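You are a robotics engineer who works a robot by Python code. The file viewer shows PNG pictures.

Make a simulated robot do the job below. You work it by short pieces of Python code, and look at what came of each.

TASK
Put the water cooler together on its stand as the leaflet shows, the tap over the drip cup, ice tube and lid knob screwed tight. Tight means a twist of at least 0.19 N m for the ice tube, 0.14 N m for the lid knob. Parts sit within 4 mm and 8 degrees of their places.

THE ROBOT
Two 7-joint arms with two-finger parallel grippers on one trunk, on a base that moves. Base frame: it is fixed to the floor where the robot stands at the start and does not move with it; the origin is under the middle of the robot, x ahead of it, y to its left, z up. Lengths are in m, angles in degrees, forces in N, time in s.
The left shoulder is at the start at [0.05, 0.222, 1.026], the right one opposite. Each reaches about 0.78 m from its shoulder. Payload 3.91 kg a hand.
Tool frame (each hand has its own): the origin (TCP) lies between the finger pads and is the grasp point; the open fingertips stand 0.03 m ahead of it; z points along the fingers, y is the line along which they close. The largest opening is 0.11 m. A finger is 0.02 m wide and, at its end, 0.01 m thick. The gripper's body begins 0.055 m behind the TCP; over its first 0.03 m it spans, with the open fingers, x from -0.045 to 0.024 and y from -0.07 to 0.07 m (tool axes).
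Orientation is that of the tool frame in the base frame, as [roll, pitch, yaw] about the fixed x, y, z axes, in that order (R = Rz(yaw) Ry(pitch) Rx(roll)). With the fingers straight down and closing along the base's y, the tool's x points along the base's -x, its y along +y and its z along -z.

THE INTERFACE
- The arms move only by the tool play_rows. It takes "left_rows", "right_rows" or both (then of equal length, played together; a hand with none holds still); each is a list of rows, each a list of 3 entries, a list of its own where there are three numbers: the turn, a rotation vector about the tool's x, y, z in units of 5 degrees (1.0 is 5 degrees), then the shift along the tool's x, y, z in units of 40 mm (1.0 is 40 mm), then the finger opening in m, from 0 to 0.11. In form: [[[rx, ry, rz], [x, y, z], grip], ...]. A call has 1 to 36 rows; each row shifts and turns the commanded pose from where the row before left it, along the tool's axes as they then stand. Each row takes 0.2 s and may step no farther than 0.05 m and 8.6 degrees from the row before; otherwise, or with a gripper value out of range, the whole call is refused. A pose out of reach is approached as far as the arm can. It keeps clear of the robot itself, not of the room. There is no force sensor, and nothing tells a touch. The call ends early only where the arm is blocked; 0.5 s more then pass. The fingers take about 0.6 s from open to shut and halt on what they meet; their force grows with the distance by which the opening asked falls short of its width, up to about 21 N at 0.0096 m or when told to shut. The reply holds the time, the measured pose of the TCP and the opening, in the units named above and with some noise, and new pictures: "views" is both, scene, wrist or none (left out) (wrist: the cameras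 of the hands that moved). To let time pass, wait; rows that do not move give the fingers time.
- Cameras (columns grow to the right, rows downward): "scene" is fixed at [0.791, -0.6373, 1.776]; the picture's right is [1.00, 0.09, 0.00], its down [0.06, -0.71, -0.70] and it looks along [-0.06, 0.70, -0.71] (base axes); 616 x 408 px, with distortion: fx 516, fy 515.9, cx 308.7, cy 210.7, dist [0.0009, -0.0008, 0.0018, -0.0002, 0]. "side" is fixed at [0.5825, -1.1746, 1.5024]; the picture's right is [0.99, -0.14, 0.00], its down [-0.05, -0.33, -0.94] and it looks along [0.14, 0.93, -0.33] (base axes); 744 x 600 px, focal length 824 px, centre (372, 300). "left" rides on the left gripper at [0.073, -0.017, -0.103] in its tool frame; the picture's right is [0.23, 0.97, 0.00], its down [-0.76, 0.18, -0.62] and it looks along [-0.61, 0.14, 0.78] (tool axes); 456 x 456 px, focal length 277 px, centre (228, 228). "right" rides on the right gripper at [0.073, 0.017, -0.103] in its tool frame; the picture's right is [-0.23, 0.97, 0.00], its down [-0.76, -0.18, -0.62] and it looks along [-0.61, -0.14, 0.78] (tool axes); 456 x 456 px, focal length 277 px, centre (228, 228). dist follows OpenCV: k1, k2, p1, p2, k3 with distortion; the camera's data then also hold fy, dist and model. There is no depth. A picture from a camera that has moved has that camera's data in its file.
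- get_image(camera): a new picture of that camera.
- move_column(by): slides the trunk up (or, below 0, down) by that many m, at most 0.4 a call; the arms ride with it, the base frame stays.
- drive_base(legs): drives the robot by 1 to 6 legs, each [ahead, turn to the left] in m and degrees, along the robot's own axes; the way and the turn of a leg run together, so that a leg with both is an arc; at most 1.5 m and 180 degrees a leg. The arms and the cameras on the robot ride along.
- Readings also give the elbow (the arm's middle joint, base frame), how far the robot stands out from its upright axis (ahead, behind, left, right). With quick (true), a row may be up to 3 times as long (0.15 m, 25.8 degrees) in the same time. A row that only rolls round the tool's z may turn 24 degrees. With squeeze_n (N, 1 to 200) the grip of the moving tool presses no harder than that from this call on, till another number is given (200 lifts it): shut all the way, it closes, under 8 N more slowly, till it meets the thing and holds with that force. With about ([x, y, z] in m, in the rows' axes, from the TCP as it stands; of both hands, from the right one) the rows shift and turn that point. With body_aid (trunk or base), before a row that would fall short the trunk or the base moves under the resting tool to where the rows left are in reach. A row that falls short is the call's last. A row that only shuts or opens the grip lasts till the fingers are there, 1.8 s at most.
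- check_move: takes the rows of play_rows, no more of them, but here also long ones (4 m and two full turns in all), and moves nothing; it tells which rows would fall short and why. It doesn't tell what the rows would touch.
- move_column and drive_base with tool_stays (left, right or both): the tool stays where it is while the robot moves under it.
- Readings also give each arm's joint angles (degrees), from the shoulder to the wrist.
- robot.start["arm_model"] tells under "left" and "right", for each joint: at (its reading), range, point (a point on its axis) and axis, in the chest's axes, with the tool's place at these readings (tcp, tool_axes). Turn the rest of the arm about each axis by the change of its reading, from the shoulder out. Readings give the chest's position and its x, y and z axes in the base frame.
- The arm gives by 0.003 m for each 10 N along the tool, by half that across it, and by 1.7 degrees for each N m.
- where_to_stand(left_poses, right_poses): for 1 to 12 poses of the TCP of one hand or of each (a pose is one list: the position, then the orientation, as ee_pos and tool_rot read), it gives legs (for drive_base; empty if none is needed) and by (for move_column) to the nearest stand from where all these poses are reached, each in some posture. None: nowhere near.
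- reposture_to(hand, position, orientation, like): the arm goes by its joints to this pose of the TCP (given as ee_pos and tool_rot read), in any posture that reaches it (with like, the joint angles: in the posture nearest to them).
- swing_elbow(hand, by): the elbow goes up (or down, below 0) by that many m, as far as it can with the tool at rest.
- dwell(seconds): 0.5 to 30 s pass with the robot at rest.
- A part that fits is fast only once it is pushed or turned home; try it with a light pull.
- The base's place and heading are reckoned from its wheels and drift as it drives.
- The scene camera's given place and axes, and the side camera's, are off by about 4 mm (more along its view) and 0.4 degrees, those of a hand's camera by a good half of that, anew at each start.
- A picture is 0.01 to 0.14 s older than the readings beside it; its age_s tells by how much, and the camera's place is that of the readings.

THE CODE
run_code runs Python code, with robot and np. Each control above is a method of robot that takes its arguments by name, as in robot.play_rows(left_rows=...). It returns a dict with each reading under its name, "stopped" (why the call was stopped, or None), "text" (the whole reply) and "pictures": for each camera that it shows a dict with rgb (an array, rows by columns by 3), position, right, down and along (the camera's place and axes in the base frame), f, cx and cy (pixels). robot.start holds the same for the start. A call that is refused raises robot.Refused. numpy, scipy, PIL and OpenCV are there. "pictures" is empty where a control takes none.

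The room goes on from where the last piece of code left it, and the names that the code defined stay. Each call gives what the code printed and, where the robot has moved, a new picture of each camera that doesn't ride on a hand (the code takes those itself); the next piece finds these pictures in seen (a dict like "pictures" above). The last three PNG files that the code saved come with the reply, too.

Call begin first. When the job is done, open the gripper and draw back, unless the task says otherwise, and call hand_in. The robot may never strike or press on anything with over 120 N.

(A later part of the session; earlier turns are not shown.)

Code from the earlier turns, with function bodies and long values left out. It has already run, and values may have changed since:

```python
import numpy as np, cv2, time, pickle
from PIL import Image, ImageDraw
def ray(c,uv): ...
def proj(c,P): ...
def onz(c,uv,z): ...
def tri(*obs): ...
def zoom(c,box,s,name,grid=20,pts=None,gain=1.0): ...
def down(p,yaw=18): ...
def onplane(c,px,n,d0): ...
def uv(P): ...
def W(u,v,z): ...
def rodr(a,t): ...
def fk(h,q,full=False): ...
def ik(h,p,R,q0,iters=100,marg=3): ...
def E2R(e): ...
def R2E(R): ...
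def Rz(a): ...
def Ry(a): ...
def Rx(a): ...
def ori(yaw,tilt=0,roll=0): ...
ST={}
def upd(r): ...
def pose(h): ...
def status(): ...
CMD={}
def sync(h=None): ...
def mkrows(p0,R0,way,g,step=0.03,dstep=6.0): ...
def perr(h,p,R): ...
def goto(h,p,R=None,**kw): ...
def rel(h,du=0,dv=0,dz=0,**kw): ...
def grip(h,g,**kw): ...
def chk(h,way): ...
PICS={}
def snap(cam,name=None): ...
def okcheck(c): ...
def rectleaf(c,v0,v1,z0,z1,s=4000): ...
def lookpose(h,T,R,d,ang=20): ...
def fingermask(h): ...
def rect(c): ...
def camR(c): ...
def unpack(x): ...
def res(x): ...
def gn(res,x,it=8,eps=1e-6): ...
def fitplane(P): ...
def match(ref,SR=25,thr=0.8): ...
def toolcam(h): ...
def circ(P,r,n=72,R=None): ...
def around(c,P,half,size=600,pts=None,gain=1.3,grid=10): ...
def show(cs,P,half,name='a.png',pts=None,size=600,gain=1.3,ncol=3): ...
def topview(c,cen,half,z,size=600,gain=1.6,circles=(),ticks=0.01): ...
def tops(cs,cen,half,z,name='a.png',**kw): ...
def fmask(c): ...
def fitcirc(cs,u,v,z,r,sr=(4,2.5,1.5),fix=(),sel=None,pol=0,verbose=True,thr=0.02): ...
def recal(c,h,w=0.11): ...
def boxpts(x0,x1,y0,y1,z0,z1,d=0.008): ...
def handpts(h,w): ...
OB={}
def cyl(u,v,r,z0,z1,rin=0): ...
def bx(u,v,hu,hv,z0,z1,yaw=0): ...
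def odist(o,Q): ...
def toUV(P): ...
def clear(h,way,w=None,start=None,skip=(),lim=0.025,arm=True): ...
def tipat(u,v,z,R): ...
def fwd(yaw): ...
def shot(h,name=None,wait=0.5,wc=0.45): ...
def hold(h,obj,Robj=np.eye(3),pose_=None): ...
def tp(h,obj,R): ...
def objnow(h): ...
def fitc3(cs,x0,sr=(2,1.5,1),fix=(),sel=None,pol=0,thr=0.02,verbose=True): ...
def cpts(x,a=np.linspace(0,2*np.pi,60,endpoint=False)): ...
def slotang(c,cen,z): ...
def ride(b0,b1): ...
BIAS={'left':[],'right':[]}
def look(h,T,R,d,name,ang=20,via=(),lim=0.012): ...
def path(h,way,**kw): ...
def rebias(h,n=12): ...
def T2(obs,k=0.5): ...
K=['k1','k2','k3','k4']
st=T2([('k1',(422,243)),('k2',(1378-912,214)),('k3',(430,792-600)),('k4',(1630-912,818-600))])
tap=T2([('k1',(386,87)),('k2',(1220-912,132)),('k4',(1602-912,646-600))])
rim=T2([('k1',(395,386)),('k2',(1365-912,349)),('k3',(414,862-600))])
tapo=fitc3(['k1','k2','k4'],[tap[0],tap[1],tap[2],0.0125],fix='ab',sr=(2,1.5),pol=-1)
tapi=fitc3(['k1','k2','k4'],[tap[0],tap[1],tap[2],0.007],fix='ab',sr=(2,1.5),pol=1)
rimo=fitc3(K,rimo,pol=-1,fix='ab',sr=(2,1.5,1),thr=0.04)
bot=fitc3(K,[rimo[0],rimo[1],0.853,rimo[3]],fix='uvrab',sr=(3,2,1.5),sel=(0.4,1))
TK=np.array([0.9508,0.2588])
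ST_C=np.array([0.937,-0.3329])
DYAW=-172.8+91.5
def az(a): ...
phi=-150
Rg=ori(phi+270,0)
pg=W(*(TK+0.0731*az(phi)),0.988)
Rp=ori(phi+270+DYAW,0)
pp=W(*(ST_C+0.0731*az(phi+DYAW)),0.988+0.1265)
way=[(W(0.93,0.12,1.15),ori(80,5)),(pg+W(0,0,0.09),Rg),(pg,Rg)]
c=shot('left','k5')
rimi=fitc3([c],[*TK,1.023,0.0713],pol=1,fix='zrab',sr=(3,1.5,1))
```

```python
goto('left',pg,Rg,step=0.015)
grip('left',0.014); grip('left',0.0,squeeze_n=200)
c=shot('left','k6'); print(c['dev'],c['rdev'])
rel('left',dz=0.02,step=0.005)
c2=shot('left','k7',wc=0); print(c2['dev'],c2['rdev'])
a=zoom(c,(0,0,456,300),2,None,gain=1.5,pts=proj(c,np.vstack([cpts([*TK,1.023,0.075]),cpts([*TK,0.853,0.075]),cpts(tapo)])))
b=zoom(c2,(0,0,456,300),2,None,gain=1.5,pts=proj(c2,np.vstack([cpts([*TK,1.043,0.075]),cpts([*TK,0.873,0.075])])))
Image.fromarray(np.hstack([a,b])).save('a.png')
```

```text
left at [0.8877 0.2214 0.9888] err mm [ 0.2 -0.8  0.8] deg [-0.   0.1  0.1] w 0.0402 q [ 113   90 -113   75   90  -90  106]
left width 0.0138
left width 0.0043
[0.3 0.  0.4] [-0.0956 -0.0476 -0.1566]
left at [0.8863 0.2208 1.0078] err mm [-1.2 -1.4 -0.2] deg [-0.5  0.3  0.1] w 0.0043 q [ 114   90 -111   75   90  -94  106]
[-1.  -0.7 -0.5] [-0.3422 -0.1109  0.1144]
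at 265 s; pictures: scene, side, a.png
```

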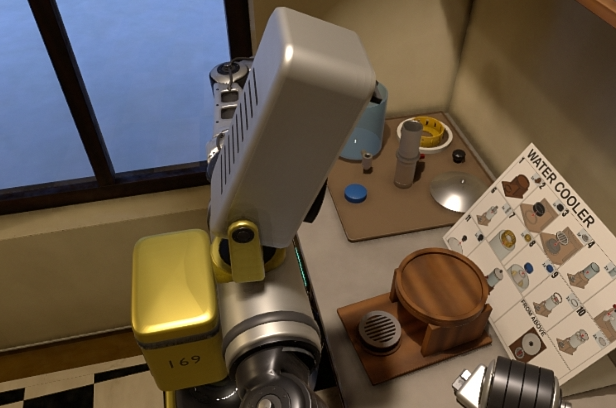

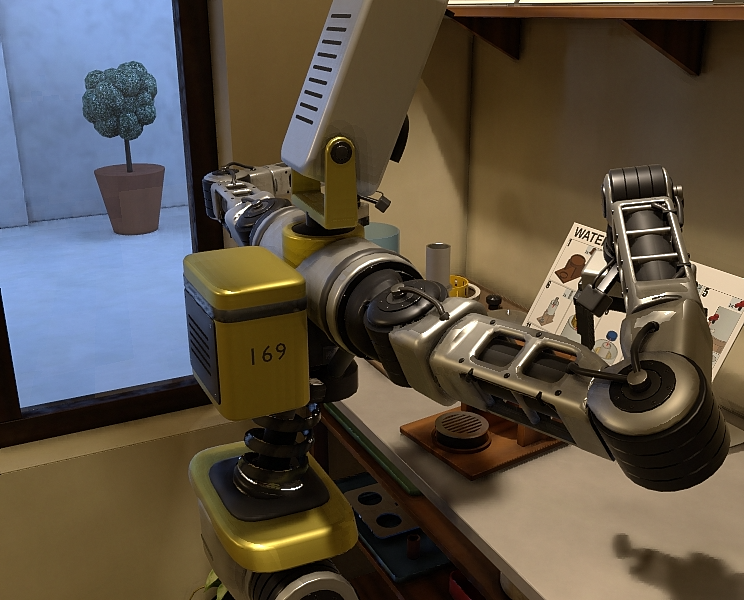

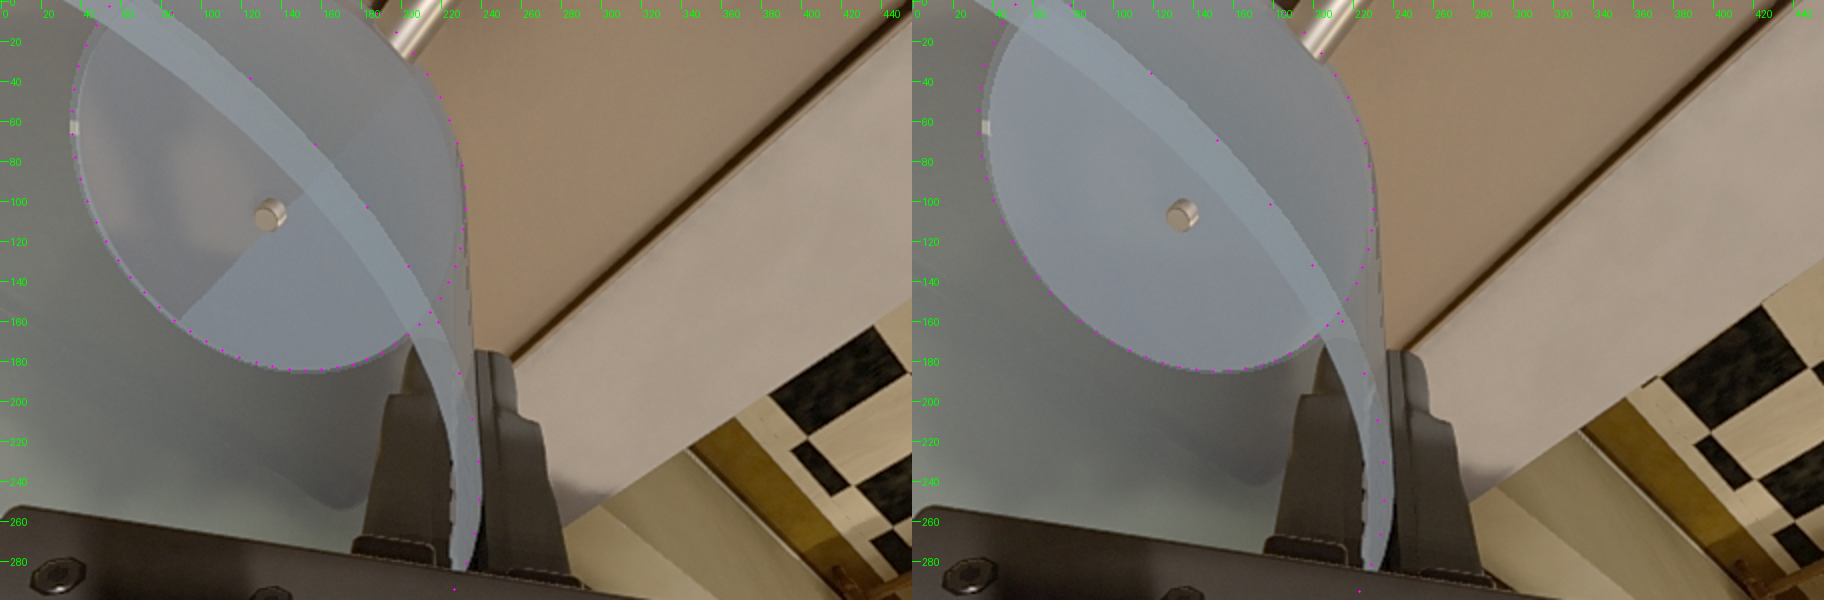

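```python
hold('left',W(*TK,0.873)); del OB['tank'],OB['tap']
Y0=phi+270
way=[tp('left',W(0.94,0.25,0.93),Rg),tp('left',W(0.885,0.17,1.01),ori(Y0-15)),tp('left',W(0.88,0.0,1.02),ori(Y0-50)),tp('left',W(0.925,-0.2,1.02),ori(Y0+DYAW)),tp('left',W(*ST_C,1.02),ori(Y0+DYAW))]
clear('left',way,0.004); path('left',way,step=0.02,dstep=4)
Rp=ori(Y0+DYAW); path('left',[tp('left',W(*ST_C,0.996),Rp)],step=0.008)
look('right',W(0.91,-0.335,0.99),ori(85,60),0.33,'r10',ang=20)
c=shot('left','k8',wc=0); print(c['dev'],c['rdev'])
pp_=np.vstack([cpts([*ST_C,0.9877,0.0852]),cpts([*ST_C,0.996,0.075])])
zoom(c,(0,0,456,300),3,'a.png',gain=1.5,pts=proj(c,pp_))
r1=PICS['r10']; zoom(r1,(100,30,400,250),5,'b.png',gain=1.3,pts=proj(r1,pp_))
```

```text
clear mm: {}
left at [ 0.8902 -0.2759  1.1549] err mm [-1.1 -0.1 -0.1] deg [0.5 0.  0.1] w 0.0043 q [-41 147  67 112 129 -83 107]
left at [ 0.8906 -0.2752  1.1319] err mm [-0.7  0.6  0.9] deg [-0.2 -0.1  0. ] w 0.0043 q [-43 146  65 114 126 -80 108]
clear mm: {}
right at [ 0.9106 -0.5349  1.0589] err mm [ 1.   0.1 -0.1] deg [ 0.2 -0.1  0.2] w 0.11 q [ 82  75 -87 121 136 -46 -62]
[-1.1  1.1  0.7] [-0.2381 -0.1851 -0.0188]
at 277 s; pictures: scene, side, a.png, b.png
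```

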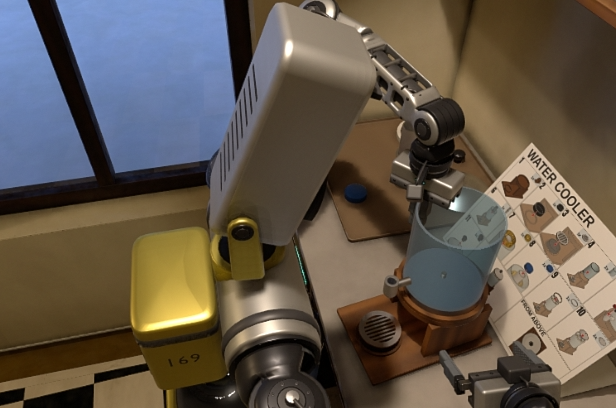

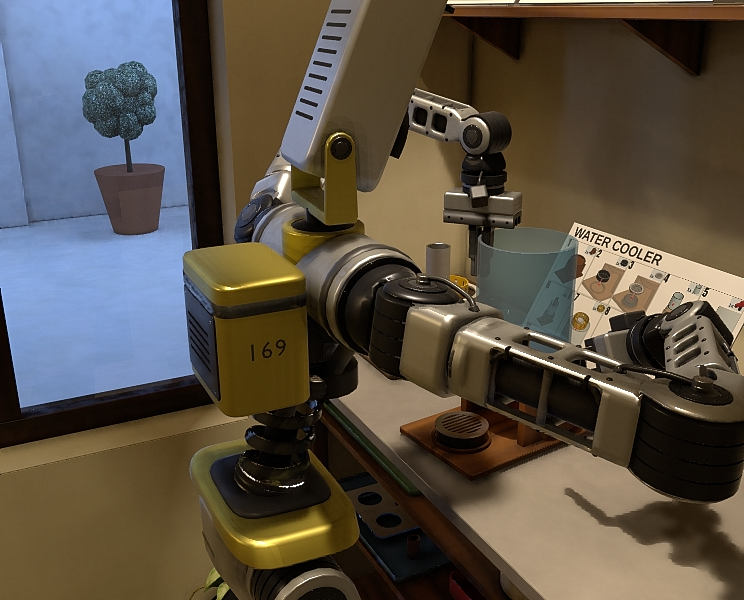

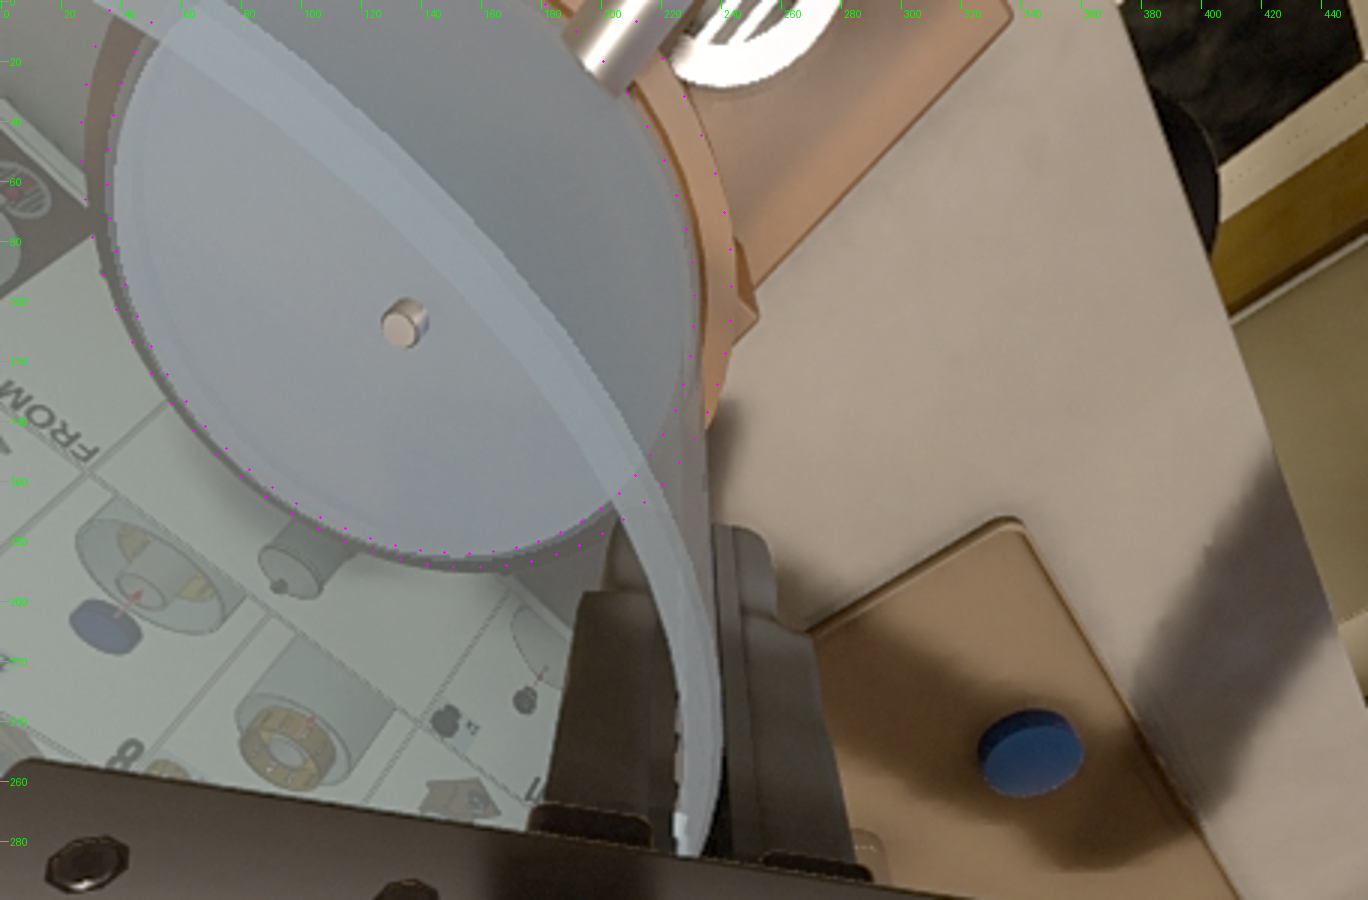

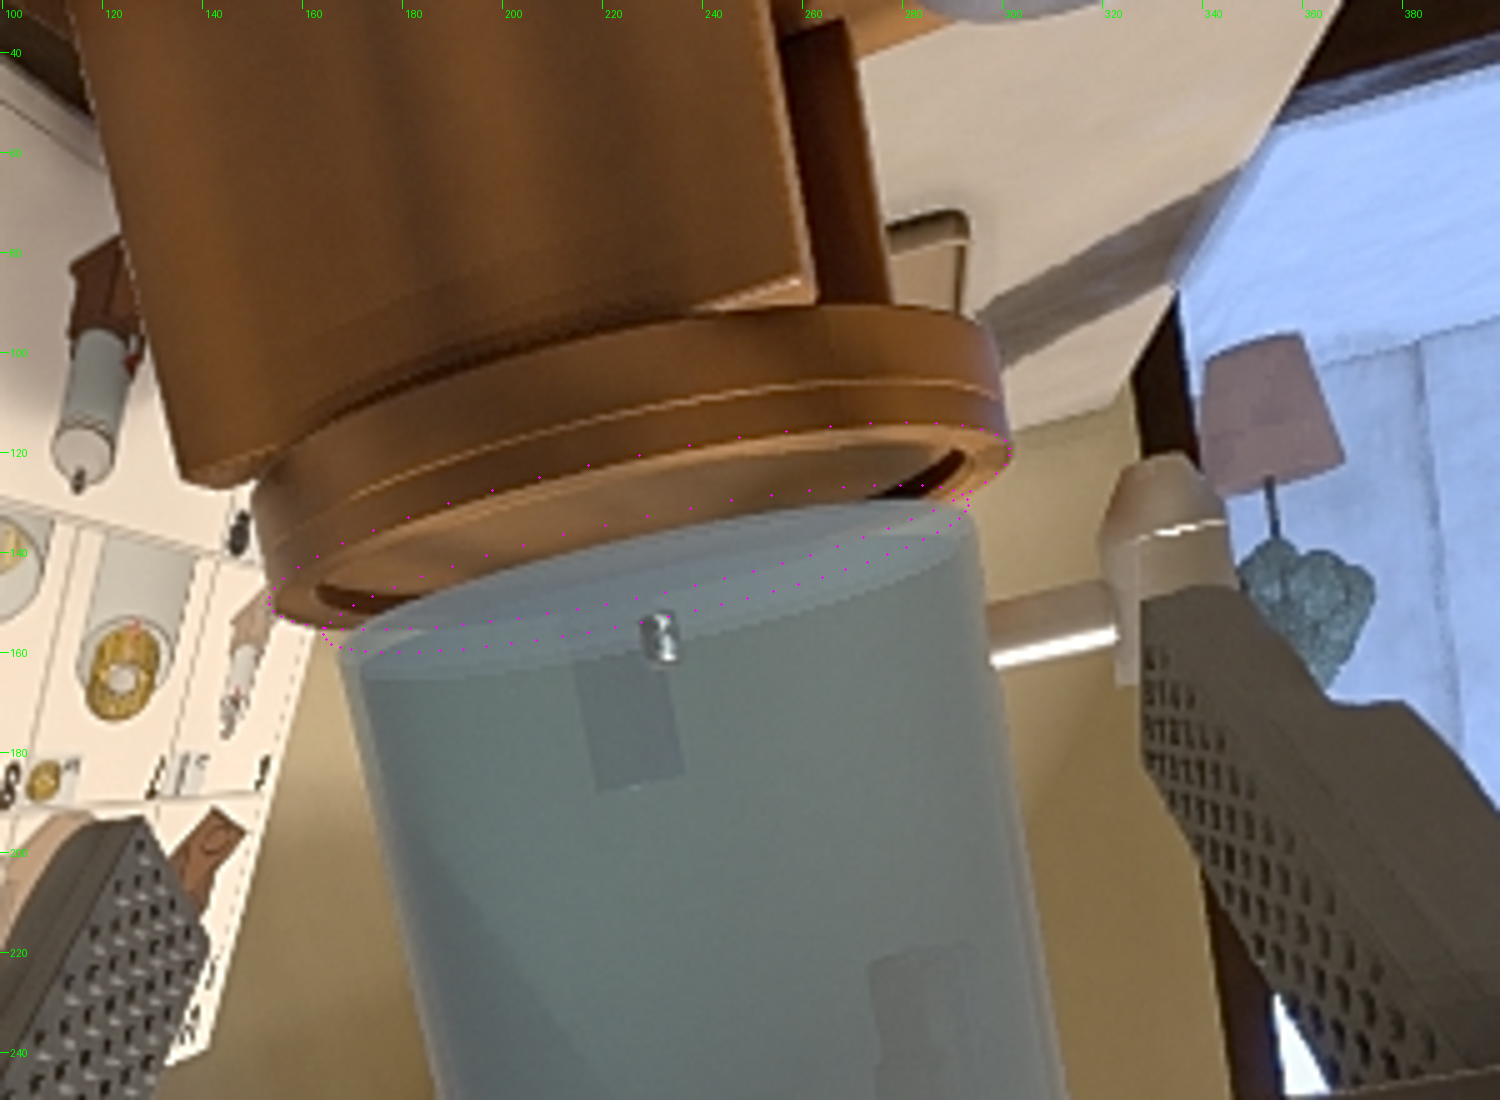

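```python
C_=ST_C+[0.0009,-0.0005]
path('left',[tp('left',W(*C_,0.992),Rp),tp('left',W(*C_,0.9795),Rp)],step=0.003)
c=shot('left','k9',wc=0); print(c['dev'],c['rdev']); r1=shot('right','r11')
pp_=np.vstack([cpts([*ST_C,0.9877,0.0852]),cpts([*ST_C,0.9795+0.044,0.0745])])
tapP=W(*(ST_C+0.113*az(-172.8)),0.9795+0.044)
pp_=np.vstack([cpts([*ST_C,0.9877,0.0852]),circ(tapP,0.013,24)])
zoom(r1,(100,30,400,250),5,'b.png',gain=1.3,pts=proj(r1,pp_))
zoom(c,(0,0,456,300),3,'a.png',gain=1.5,pts=proj(c,pp_))
```

```text
left at [ 0.8917 -0.2748  1.1151] err mm [-0.5  1.6  0.6] deg [-0.2 -0.1  0. ] w 0.0043 q [-45 146  63 116 124 -77 109]
[-0.5  0.7  0.5] [-0.2375 -0.1341 -0.0158]
at 280 s; pictures: scene, side, b.png, a.png
```

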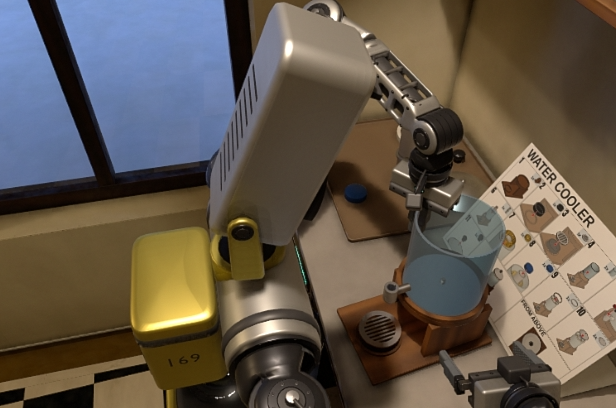

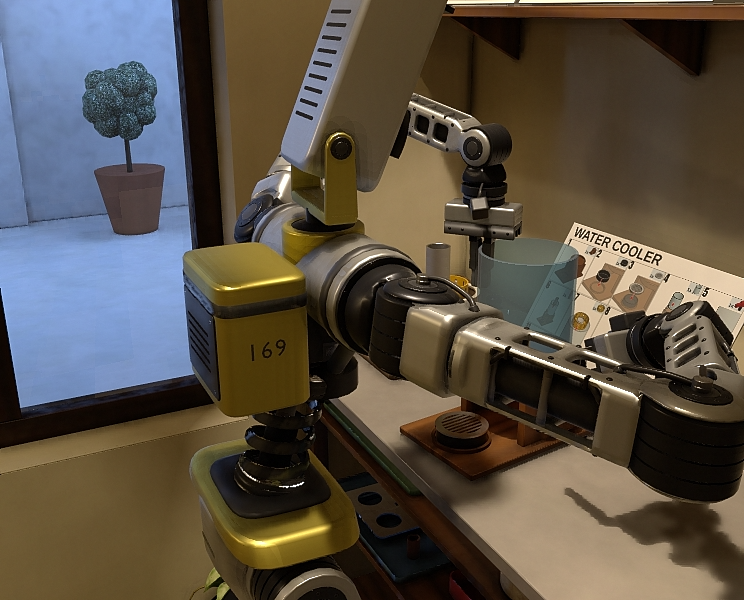

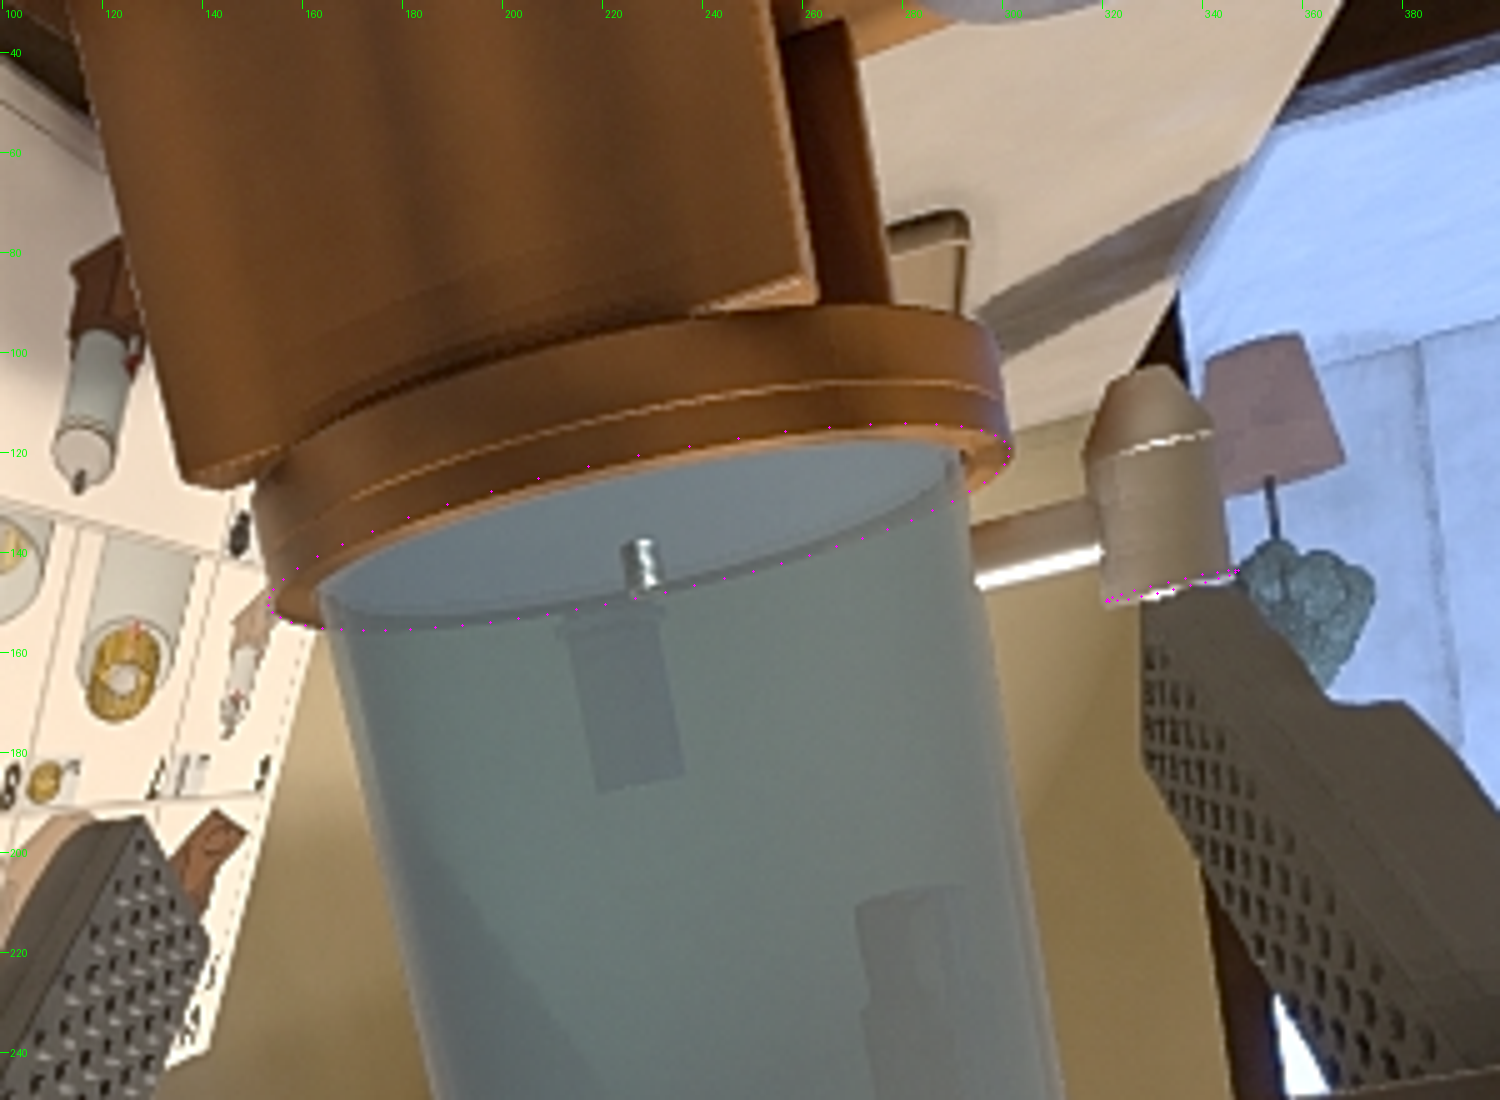

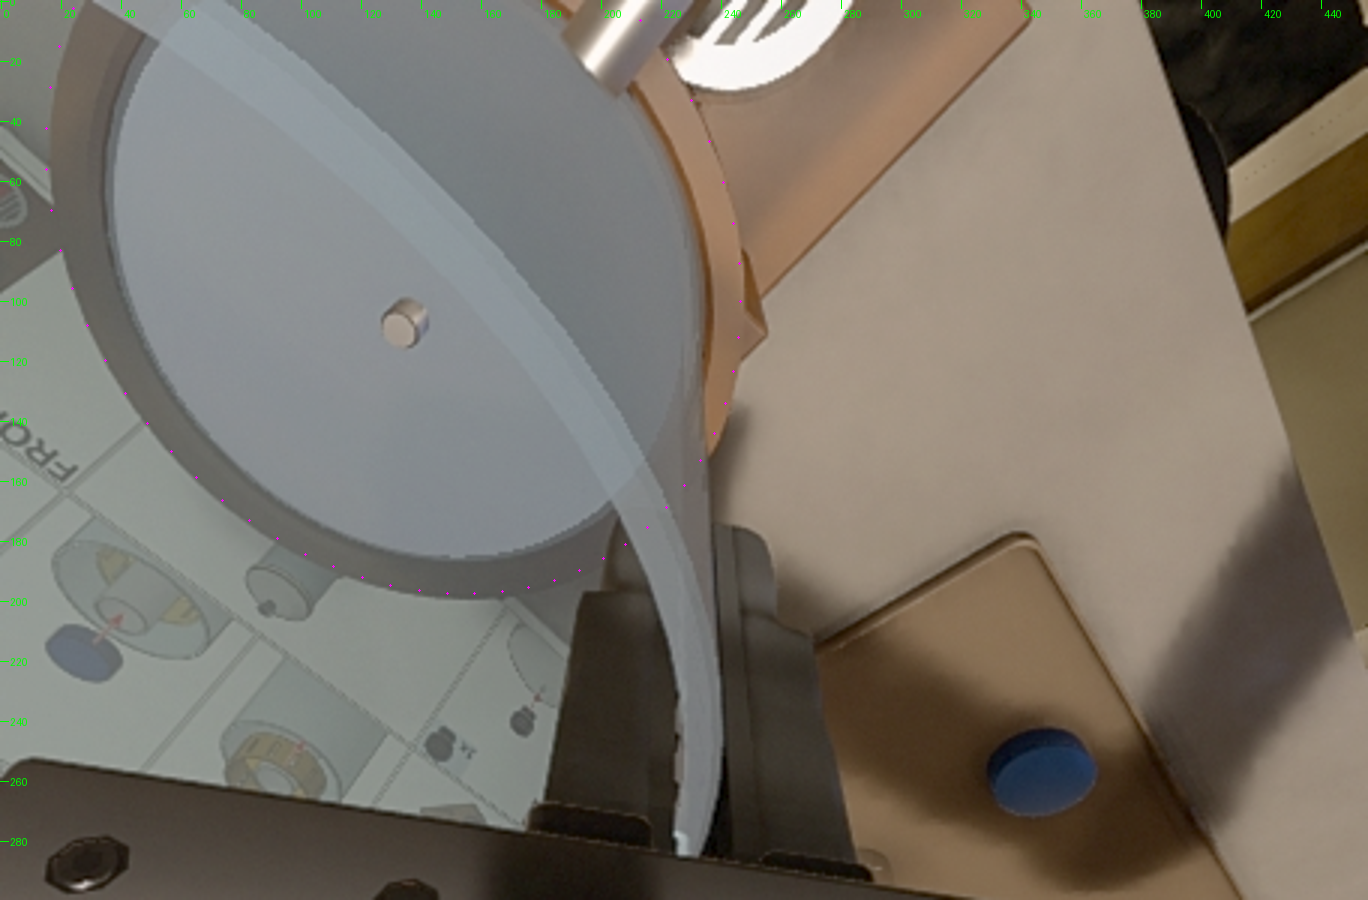

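```python
rel('left',dz=-0.0018,step=0.002)
r2=shot('right','r12')
grip('left',0.03)
r3=shot('right','r13')
OB['tank']=cyl(*ST_C,0.075,0.979,1.15,0.0713); TAP=ST_C+0.113*az(-172.8); OB['tap']=cyl(*TAP,0.0135,0.98,1.024)
rel('left',dz=0.09,step=0.02)
goto('left',W(0.87,-0.12,1.2),ori(20,10),g=0.11)
status()
show(['r11','r12','r13'],W(*TAP,1.0),0.035)
```

```text
left at [ 0.8911 -0.2752  1.1139] err mm [-1.1  1.2  1.2] deg [-0.2 -0.2  0. ] w 0.0043 q [-45 146  63 116 124 -76 109]
left width 0.0297
left at [ 0.8903 -0.2757  1.2045] err mm [-1.9  0.7  1.8] deg [-0.2 -0.1  0. ] w 0.0297 q [-40 147  72 105 132 -92 105]
left at [ 0.8687 -0.1206  1.2001] err mm [-1.3 -0.6  0.1] deg [-0.1  0.2 -0. ] w 0.1099 q [ -34  117   72  120  118 -104   76]
t 285.4 base uv [ 0.5384 -0.3889] hd -0.2 chest z 1.1746 out [0.444, 0.293, 0.546, 0.568]
left uvz [ 0.8687 -0.1206  1.2001] z [ 0.16   0.058 -0.985] y [-0.342  0.94   0.   ] w 0.1099 q [-34.1, 116.8, 72.2, 119.6, 117.7, -103.9, 75.8] elb [0.682 0.094 1.296]
right uvz [ 0.9106 -0.5353  1.0591] z [ 0.078  0.864 -0.497] y [-0.996  0.088 -0.004] w 0.11 q [82.3, 74.9, -85.8, 121.1, 135.5, -46.6, -60.5] elb [ 0.681 -0.894  1.164]
at 285 s; pictures: scene, side, a.png
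```

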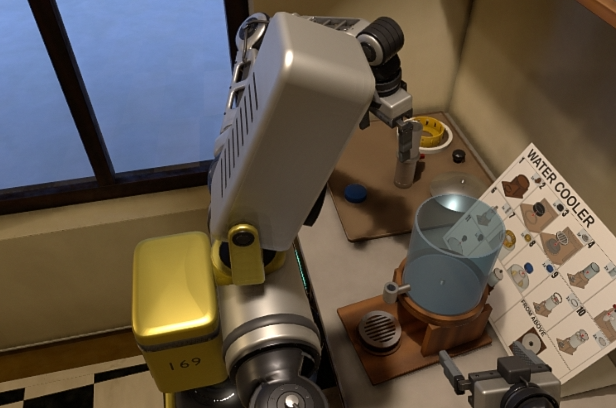

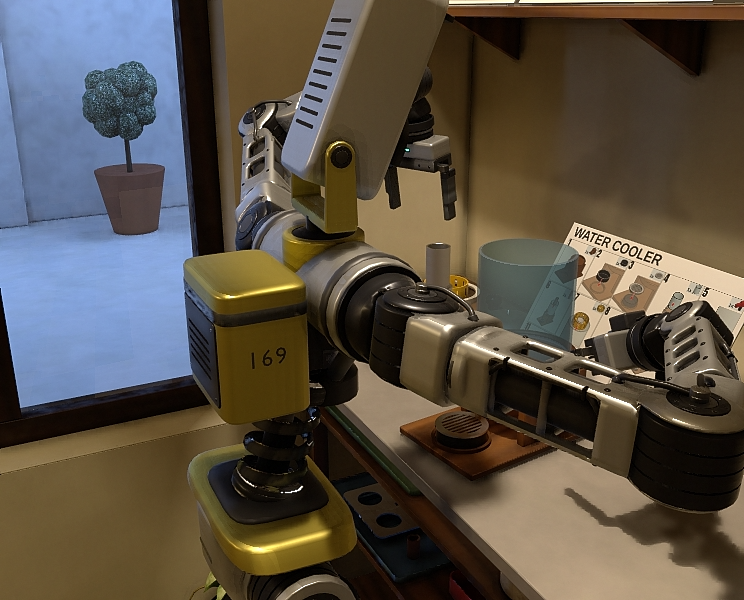

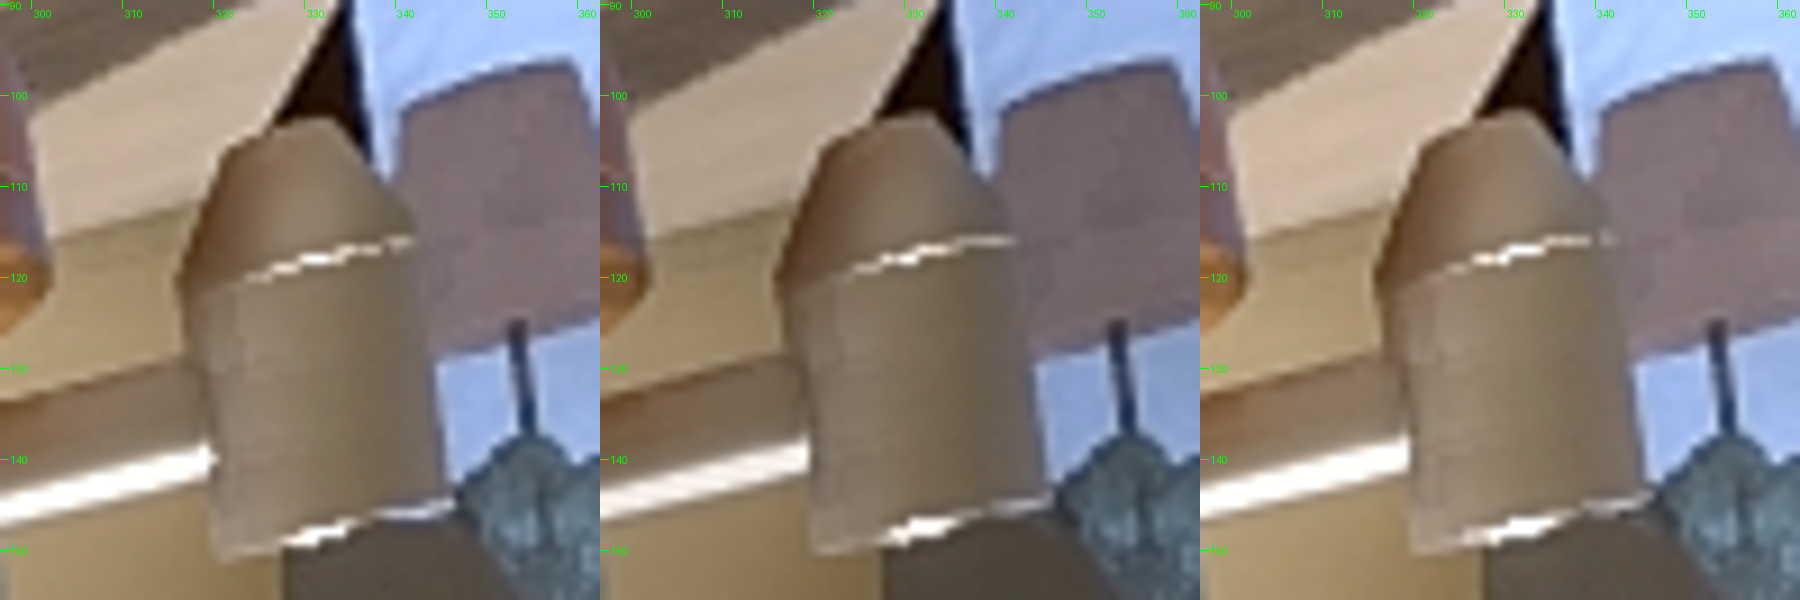

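```python
goto('left',W(0.82,0.08,1.22),ori(40,15))
q=np.array(ST['left_joint angles']); q2=q.copy(); q2[0]+=180; q2[1]=180-q2[1]; q2[2]-=180; print(q,q2)
Cc=np.array(ST['chest position']); Ca=np.array(ST['chest axes']).T
for t in np.linspace(0,1,7):
    p,R,pts,_=fk('left',q+(q2-q)*t,True); print(uv(Ca@p+Cc).round(3),uv(Ca@pts[3]+Cc).round(3))
p,R=CMD['left']
if q[1]>90 or q[0]<0:
    r=upd(robot.reposture_to(hand='left',position=list(map(float,p)),orientation=list(map(float,R2E(R))),like=list(map(float,q2))))
print(perr('left',p,R)); status(); BIAS['left']=[]
```

```text
left at [0.8198 0.0798 1.2208] err mm [-0.2 -0.2  0.8] deg [-0.3  0.1 -0.3] w 0.1099 q [  45  104   -5  111  103 -115   56]
[  44.7  104.1   -5.1  110.7  103.1 -114.8   55.6] [ 224.7   75.9 -185.1  110.7  103.1 -114.8   55.6]
[0.819 0.08  1.221] [0.556 0.126 1.243]
[0.823 0.08  1.192] [0.56  0.132 1.204]
[0.841 0.061 1.177] [0.583 0.134 1.185]
[0.858 0.041 1.182] [0.607 0.134 1.191]
[0.862 0.034 1.198] [0.613 0.131 1.215]
[0.849 0.049 1.215] [0.594 0.129 1.238]
[0.819 0.08  1.221] [0.556 0.126 1.243]
(array([0.0003, 0.0002, 0.0004]), array([-0.3392,  0.212 , -0.4   ]))
t 288.2 base uv [ 0.5384 -0.3889] hd -0.2 chest z 1.1781 out [0.444, 0.293, 0.567, 0.567]
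left uvz [0.8204 0.0801 1.2204] z [ 0.194  0.161 -0.968] y [-0.637  0.771  0.   ] w 0.1099 q [42.0, 111.3, -7.9, 110.8, 107.0, -107.5, 53.5] elb [0.537 0.116 1.268]
right uvz [ 0.9106 -0.5351  1.0589] z [ 0.076  0.864 -0.498] y [-0.996  0.086 -0.003] w 0.11 q [81.9, 74.9, -86.0, 121.0, 135.4, -46.2, -61.0] elb [ 0.68  -0.89   1.165]
at 288 s; pictures: scene, side
```

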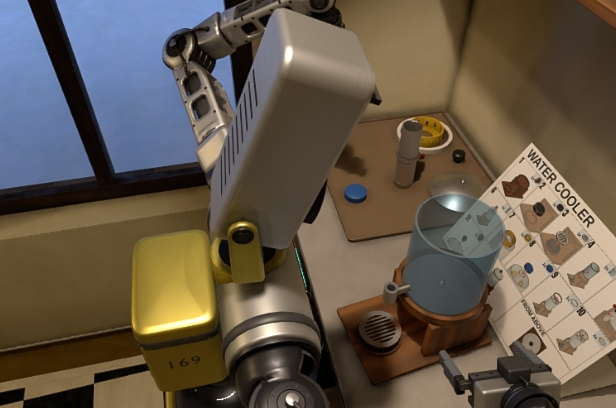

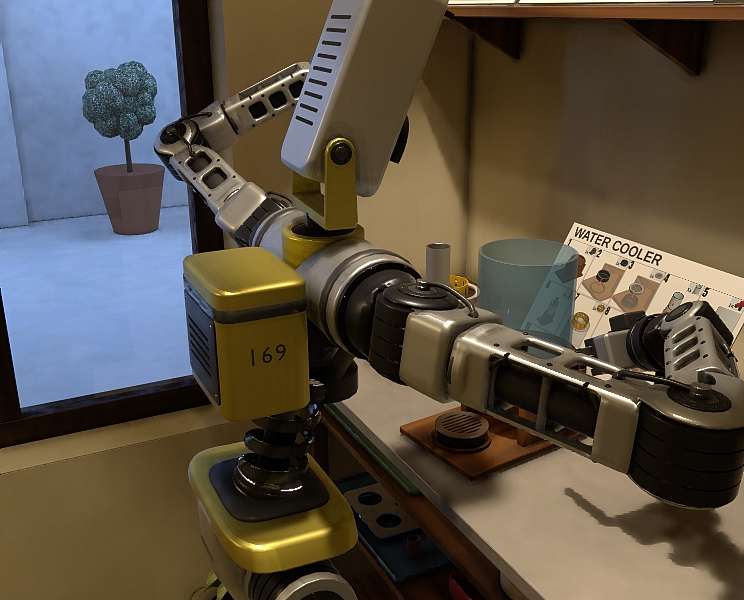

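```python
def repost(h,like,p=None,R=None):
    p=CMD[h][0] if p is None else p; R=CMD[h][1] if R is None else R
    r=upd(robot.reposture_to(hand=h,position=list(map(float,p)),orientation=list(map(float,R2E(R))),like=list(map(float,like))))
    CMD[h]=(p,R); BIAS[h]=[]; print(perr(h,p,R),ST[h+'_joint angles'])
goto('left',W(0.92,0.06,1.2),ori(30,10))
q=np.array(ST['left_joint angles'])
if q[0]<60:
    q2=q.copy(); q2[0]+=180; q2[1]=180-q2[1]; q2[2]-=180; repost('left',q2)
status()
```

```text
left at [0.9199 0.0599 1.1992] err mm [-0.1 -0.1 -0.8] deg [-0.   0.1  0.3] w 0.1099 q [  0 122  13  96 116 -91  42]
(array([-0.0004,  0.0004, -0.0006]), array([-0.1402, -0.0068, -0.0173])) [154.6, 74.5, -126.3, 95.9, 100.5, -108.2, 47.7]
t 295.2 base uv [ 0.5384 -0.3889] hd -0.2 chest z 1.1806 out [0.444, 0.293, 0.566, 0.568]
left uvz [0.9197 0.0605 1.1994] z [ 0.15   0.084 -0.985] y [-0.5    0.866 -0.002] w 0.1099 q [154.6, 74.5, -126.3, 95.9, 100.5, -108.2, 47.7] elb [0.644 0.118 1.258]
right uvz [ 0.9108 -0.5352  1.0587] z [ 0.08   0.864 -0.497] y [-0.996  0.089 -0.004] w 0.11 q [80.3, 74.8, -84.6, 121.0, 134.9, -46.3, -60.9] elb [ 0.68  -0.89   1.165]
at 295 s; pictures: scene, side
```

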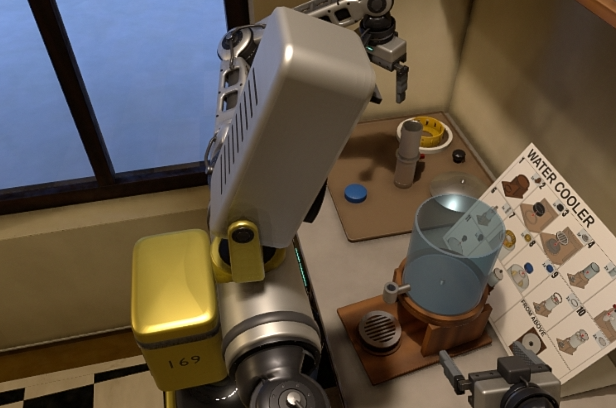

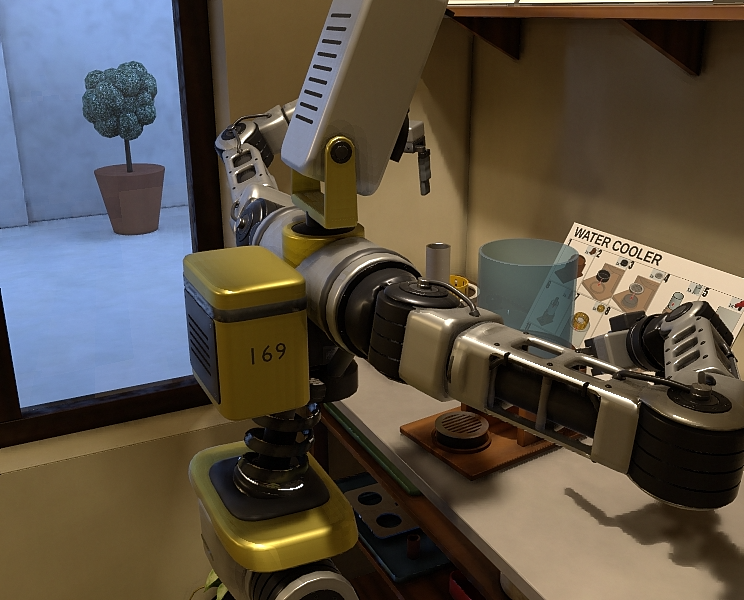

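```python
OB['tube']=cyl(1.032,0.09,0.026,0.85,1.04); OB['flange']=cyl(1.032,0.09,0.032,0.93,0.96)
T=W(1.075,0.143,0.88)
look('left',W(1.033,0.09,1.0),ori(30,8),0.24,'u1',ang=20)
look('left',W(1.033,0.09,1.0),ori(-10,20),0.24,'u2',ang=20)
look('left',T,ori(-25,35),0.25,'l1',ang=18,via=[(W(0.94,0.18,1.06),ori(-20,30))])
look('left',T,ori(-15,50),0.22,'l2',ang=20)
Image.fromarray(np.vstack([np.hstack([PICS[n]['rgb'][:300] if n in PICS else np.zeros((300,456,3),np.uint8) for n in r_]) for r_ in (('u1','u2'),('l1','l2'))])).resize((1824,1200),Image.BICUBIC).save('a.png')
```

```text
clear mm: {}
left at [1.0036 0.0912 1.1207] err mm [ 1.7 -0.5  0.6] deg [ 0.1 -0.1 -0. ] w 0.1099 q [ 133   67 -124   79   99  -92   38]
clear mm: {}
left at [0.9863 0.115  1.1104] err mm [-0.  -0.5 -1.6] deg [ 0.2 -0.1  0.1] w 0.1099 q [ 133   82 -118   86   97  -85   -5]
clear mm: {'flange-fing': 14, 'tube-fing': 17}
left at [1.0091 0.1961 0.9875] err mm [ 0.2  3.6 -0.5] deg [ 0.   0.1 -0.1] w 0.1099 q [ 117   82 -129   64  128  -57  -55]
clear mm: {'flange-fing': -3, 'tube-fing': 2}
too close, skipped l2
at 302 s; pictures: scene, side, a.png
```

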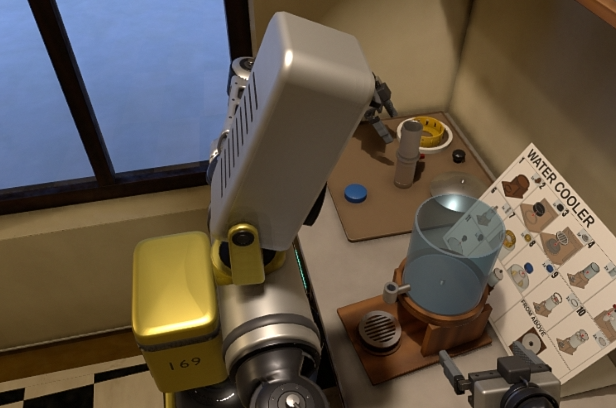

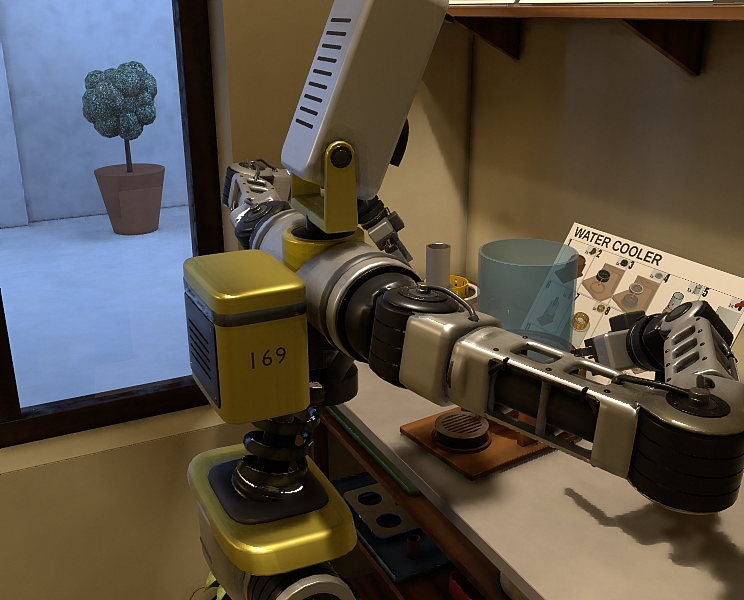

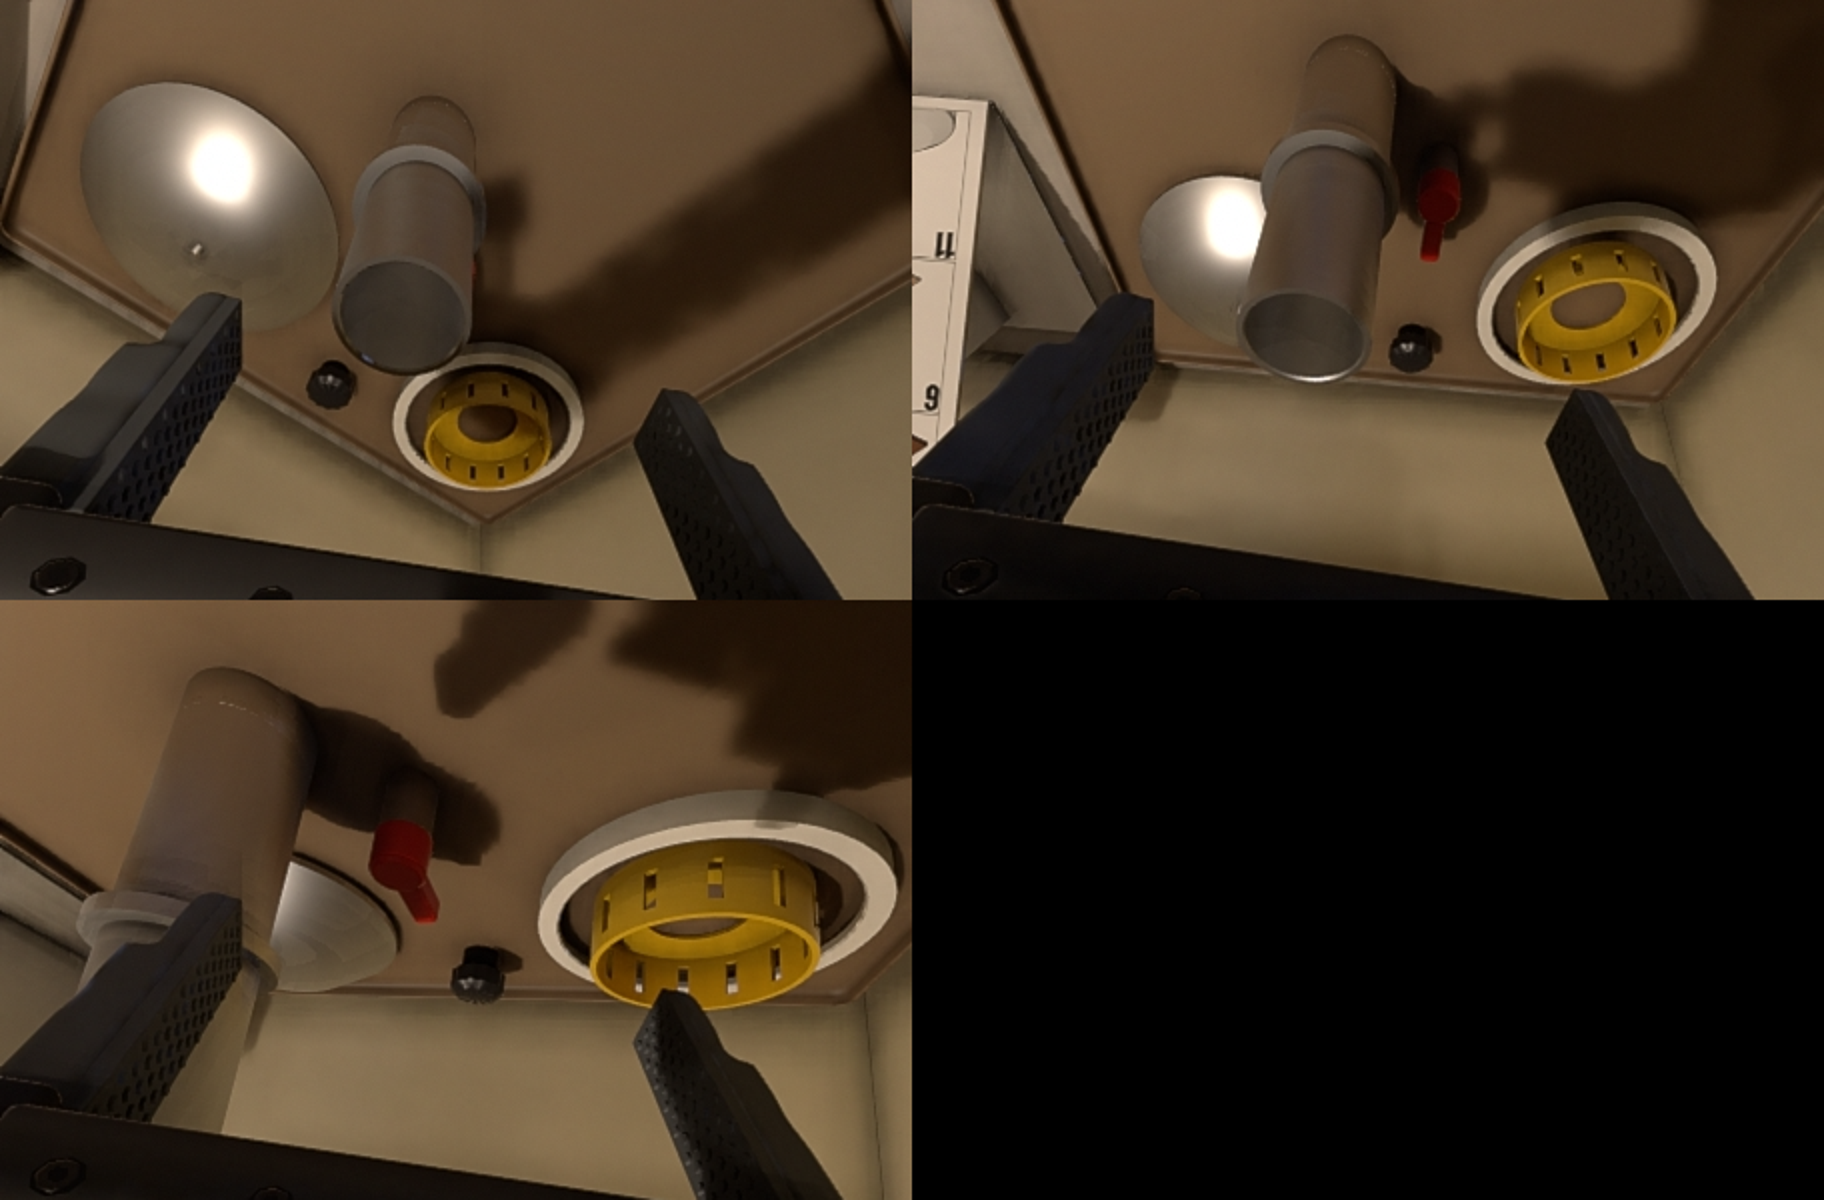

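```python
a=T2([('u1',(402,315)),('u2',(1305-912,336)),('k4',(1345-912,797-600)),('k2',(985-912,343))])
tu=fitc3(['u1','u2','k4','k2'],[a[0],a[1],a[2],0.0225],fix='ab',sr=(3,2,1.5),sel=(0.2,1),pol=1)
tuo=fitc3(['u1','u2','k4','k2'],[a[0],a[1],a[2],0.025],fix='ab',sr=(2,1.5),sel=(-1,0.2))
fl=fitc3(['u1','u2','k4','k2'],[tuo[0],tuo[1],0.95,0.030],fix='uvab',sr=(4,2,1.5),sel=(0,1),pol=-1)
show(['u1','u2','k4'],W(*tu[:3]),0.04,pts=np.vstack([cpts(tu),cpts(tuo)]),gain=1.6)
show(['u1','u2','l1'],W(tu[0],tu[1],0.92),0.09,'b.png',pts=np.vstack([cpts(fl),cpts([tuo[0],tuo[1],0.853,0.02])]),gain=1.6)
show(['l1','u2','k3'],W(1.08,0.143,0.88),0.04,'c.png',gain=2)
```

```text
[1.0316 0.088  1.0386] [array([-0.8, -0.3]), array([-1.2,  0.1]), array([0.9, 1.1]), array([1., 0.])]
circle uvzr [1.0326 0.0886 1.0388 0.0216] tilt deg [0. 0.] n [67, 70, 54, 33] mad 0.25
circle uvzr [1.0318 0.0887 1.0391 0.0249] tilt deg [0. 0.] n [86, 81, 70, 30] mad 0.52
circle uvzr [1.0318 0.0887 0.9537 0.0292] tilt deg [0. 0.] n [76, 53, 32, 68] mad 0.33
at 302 s; pictures: a.png, b.png, c.png
```

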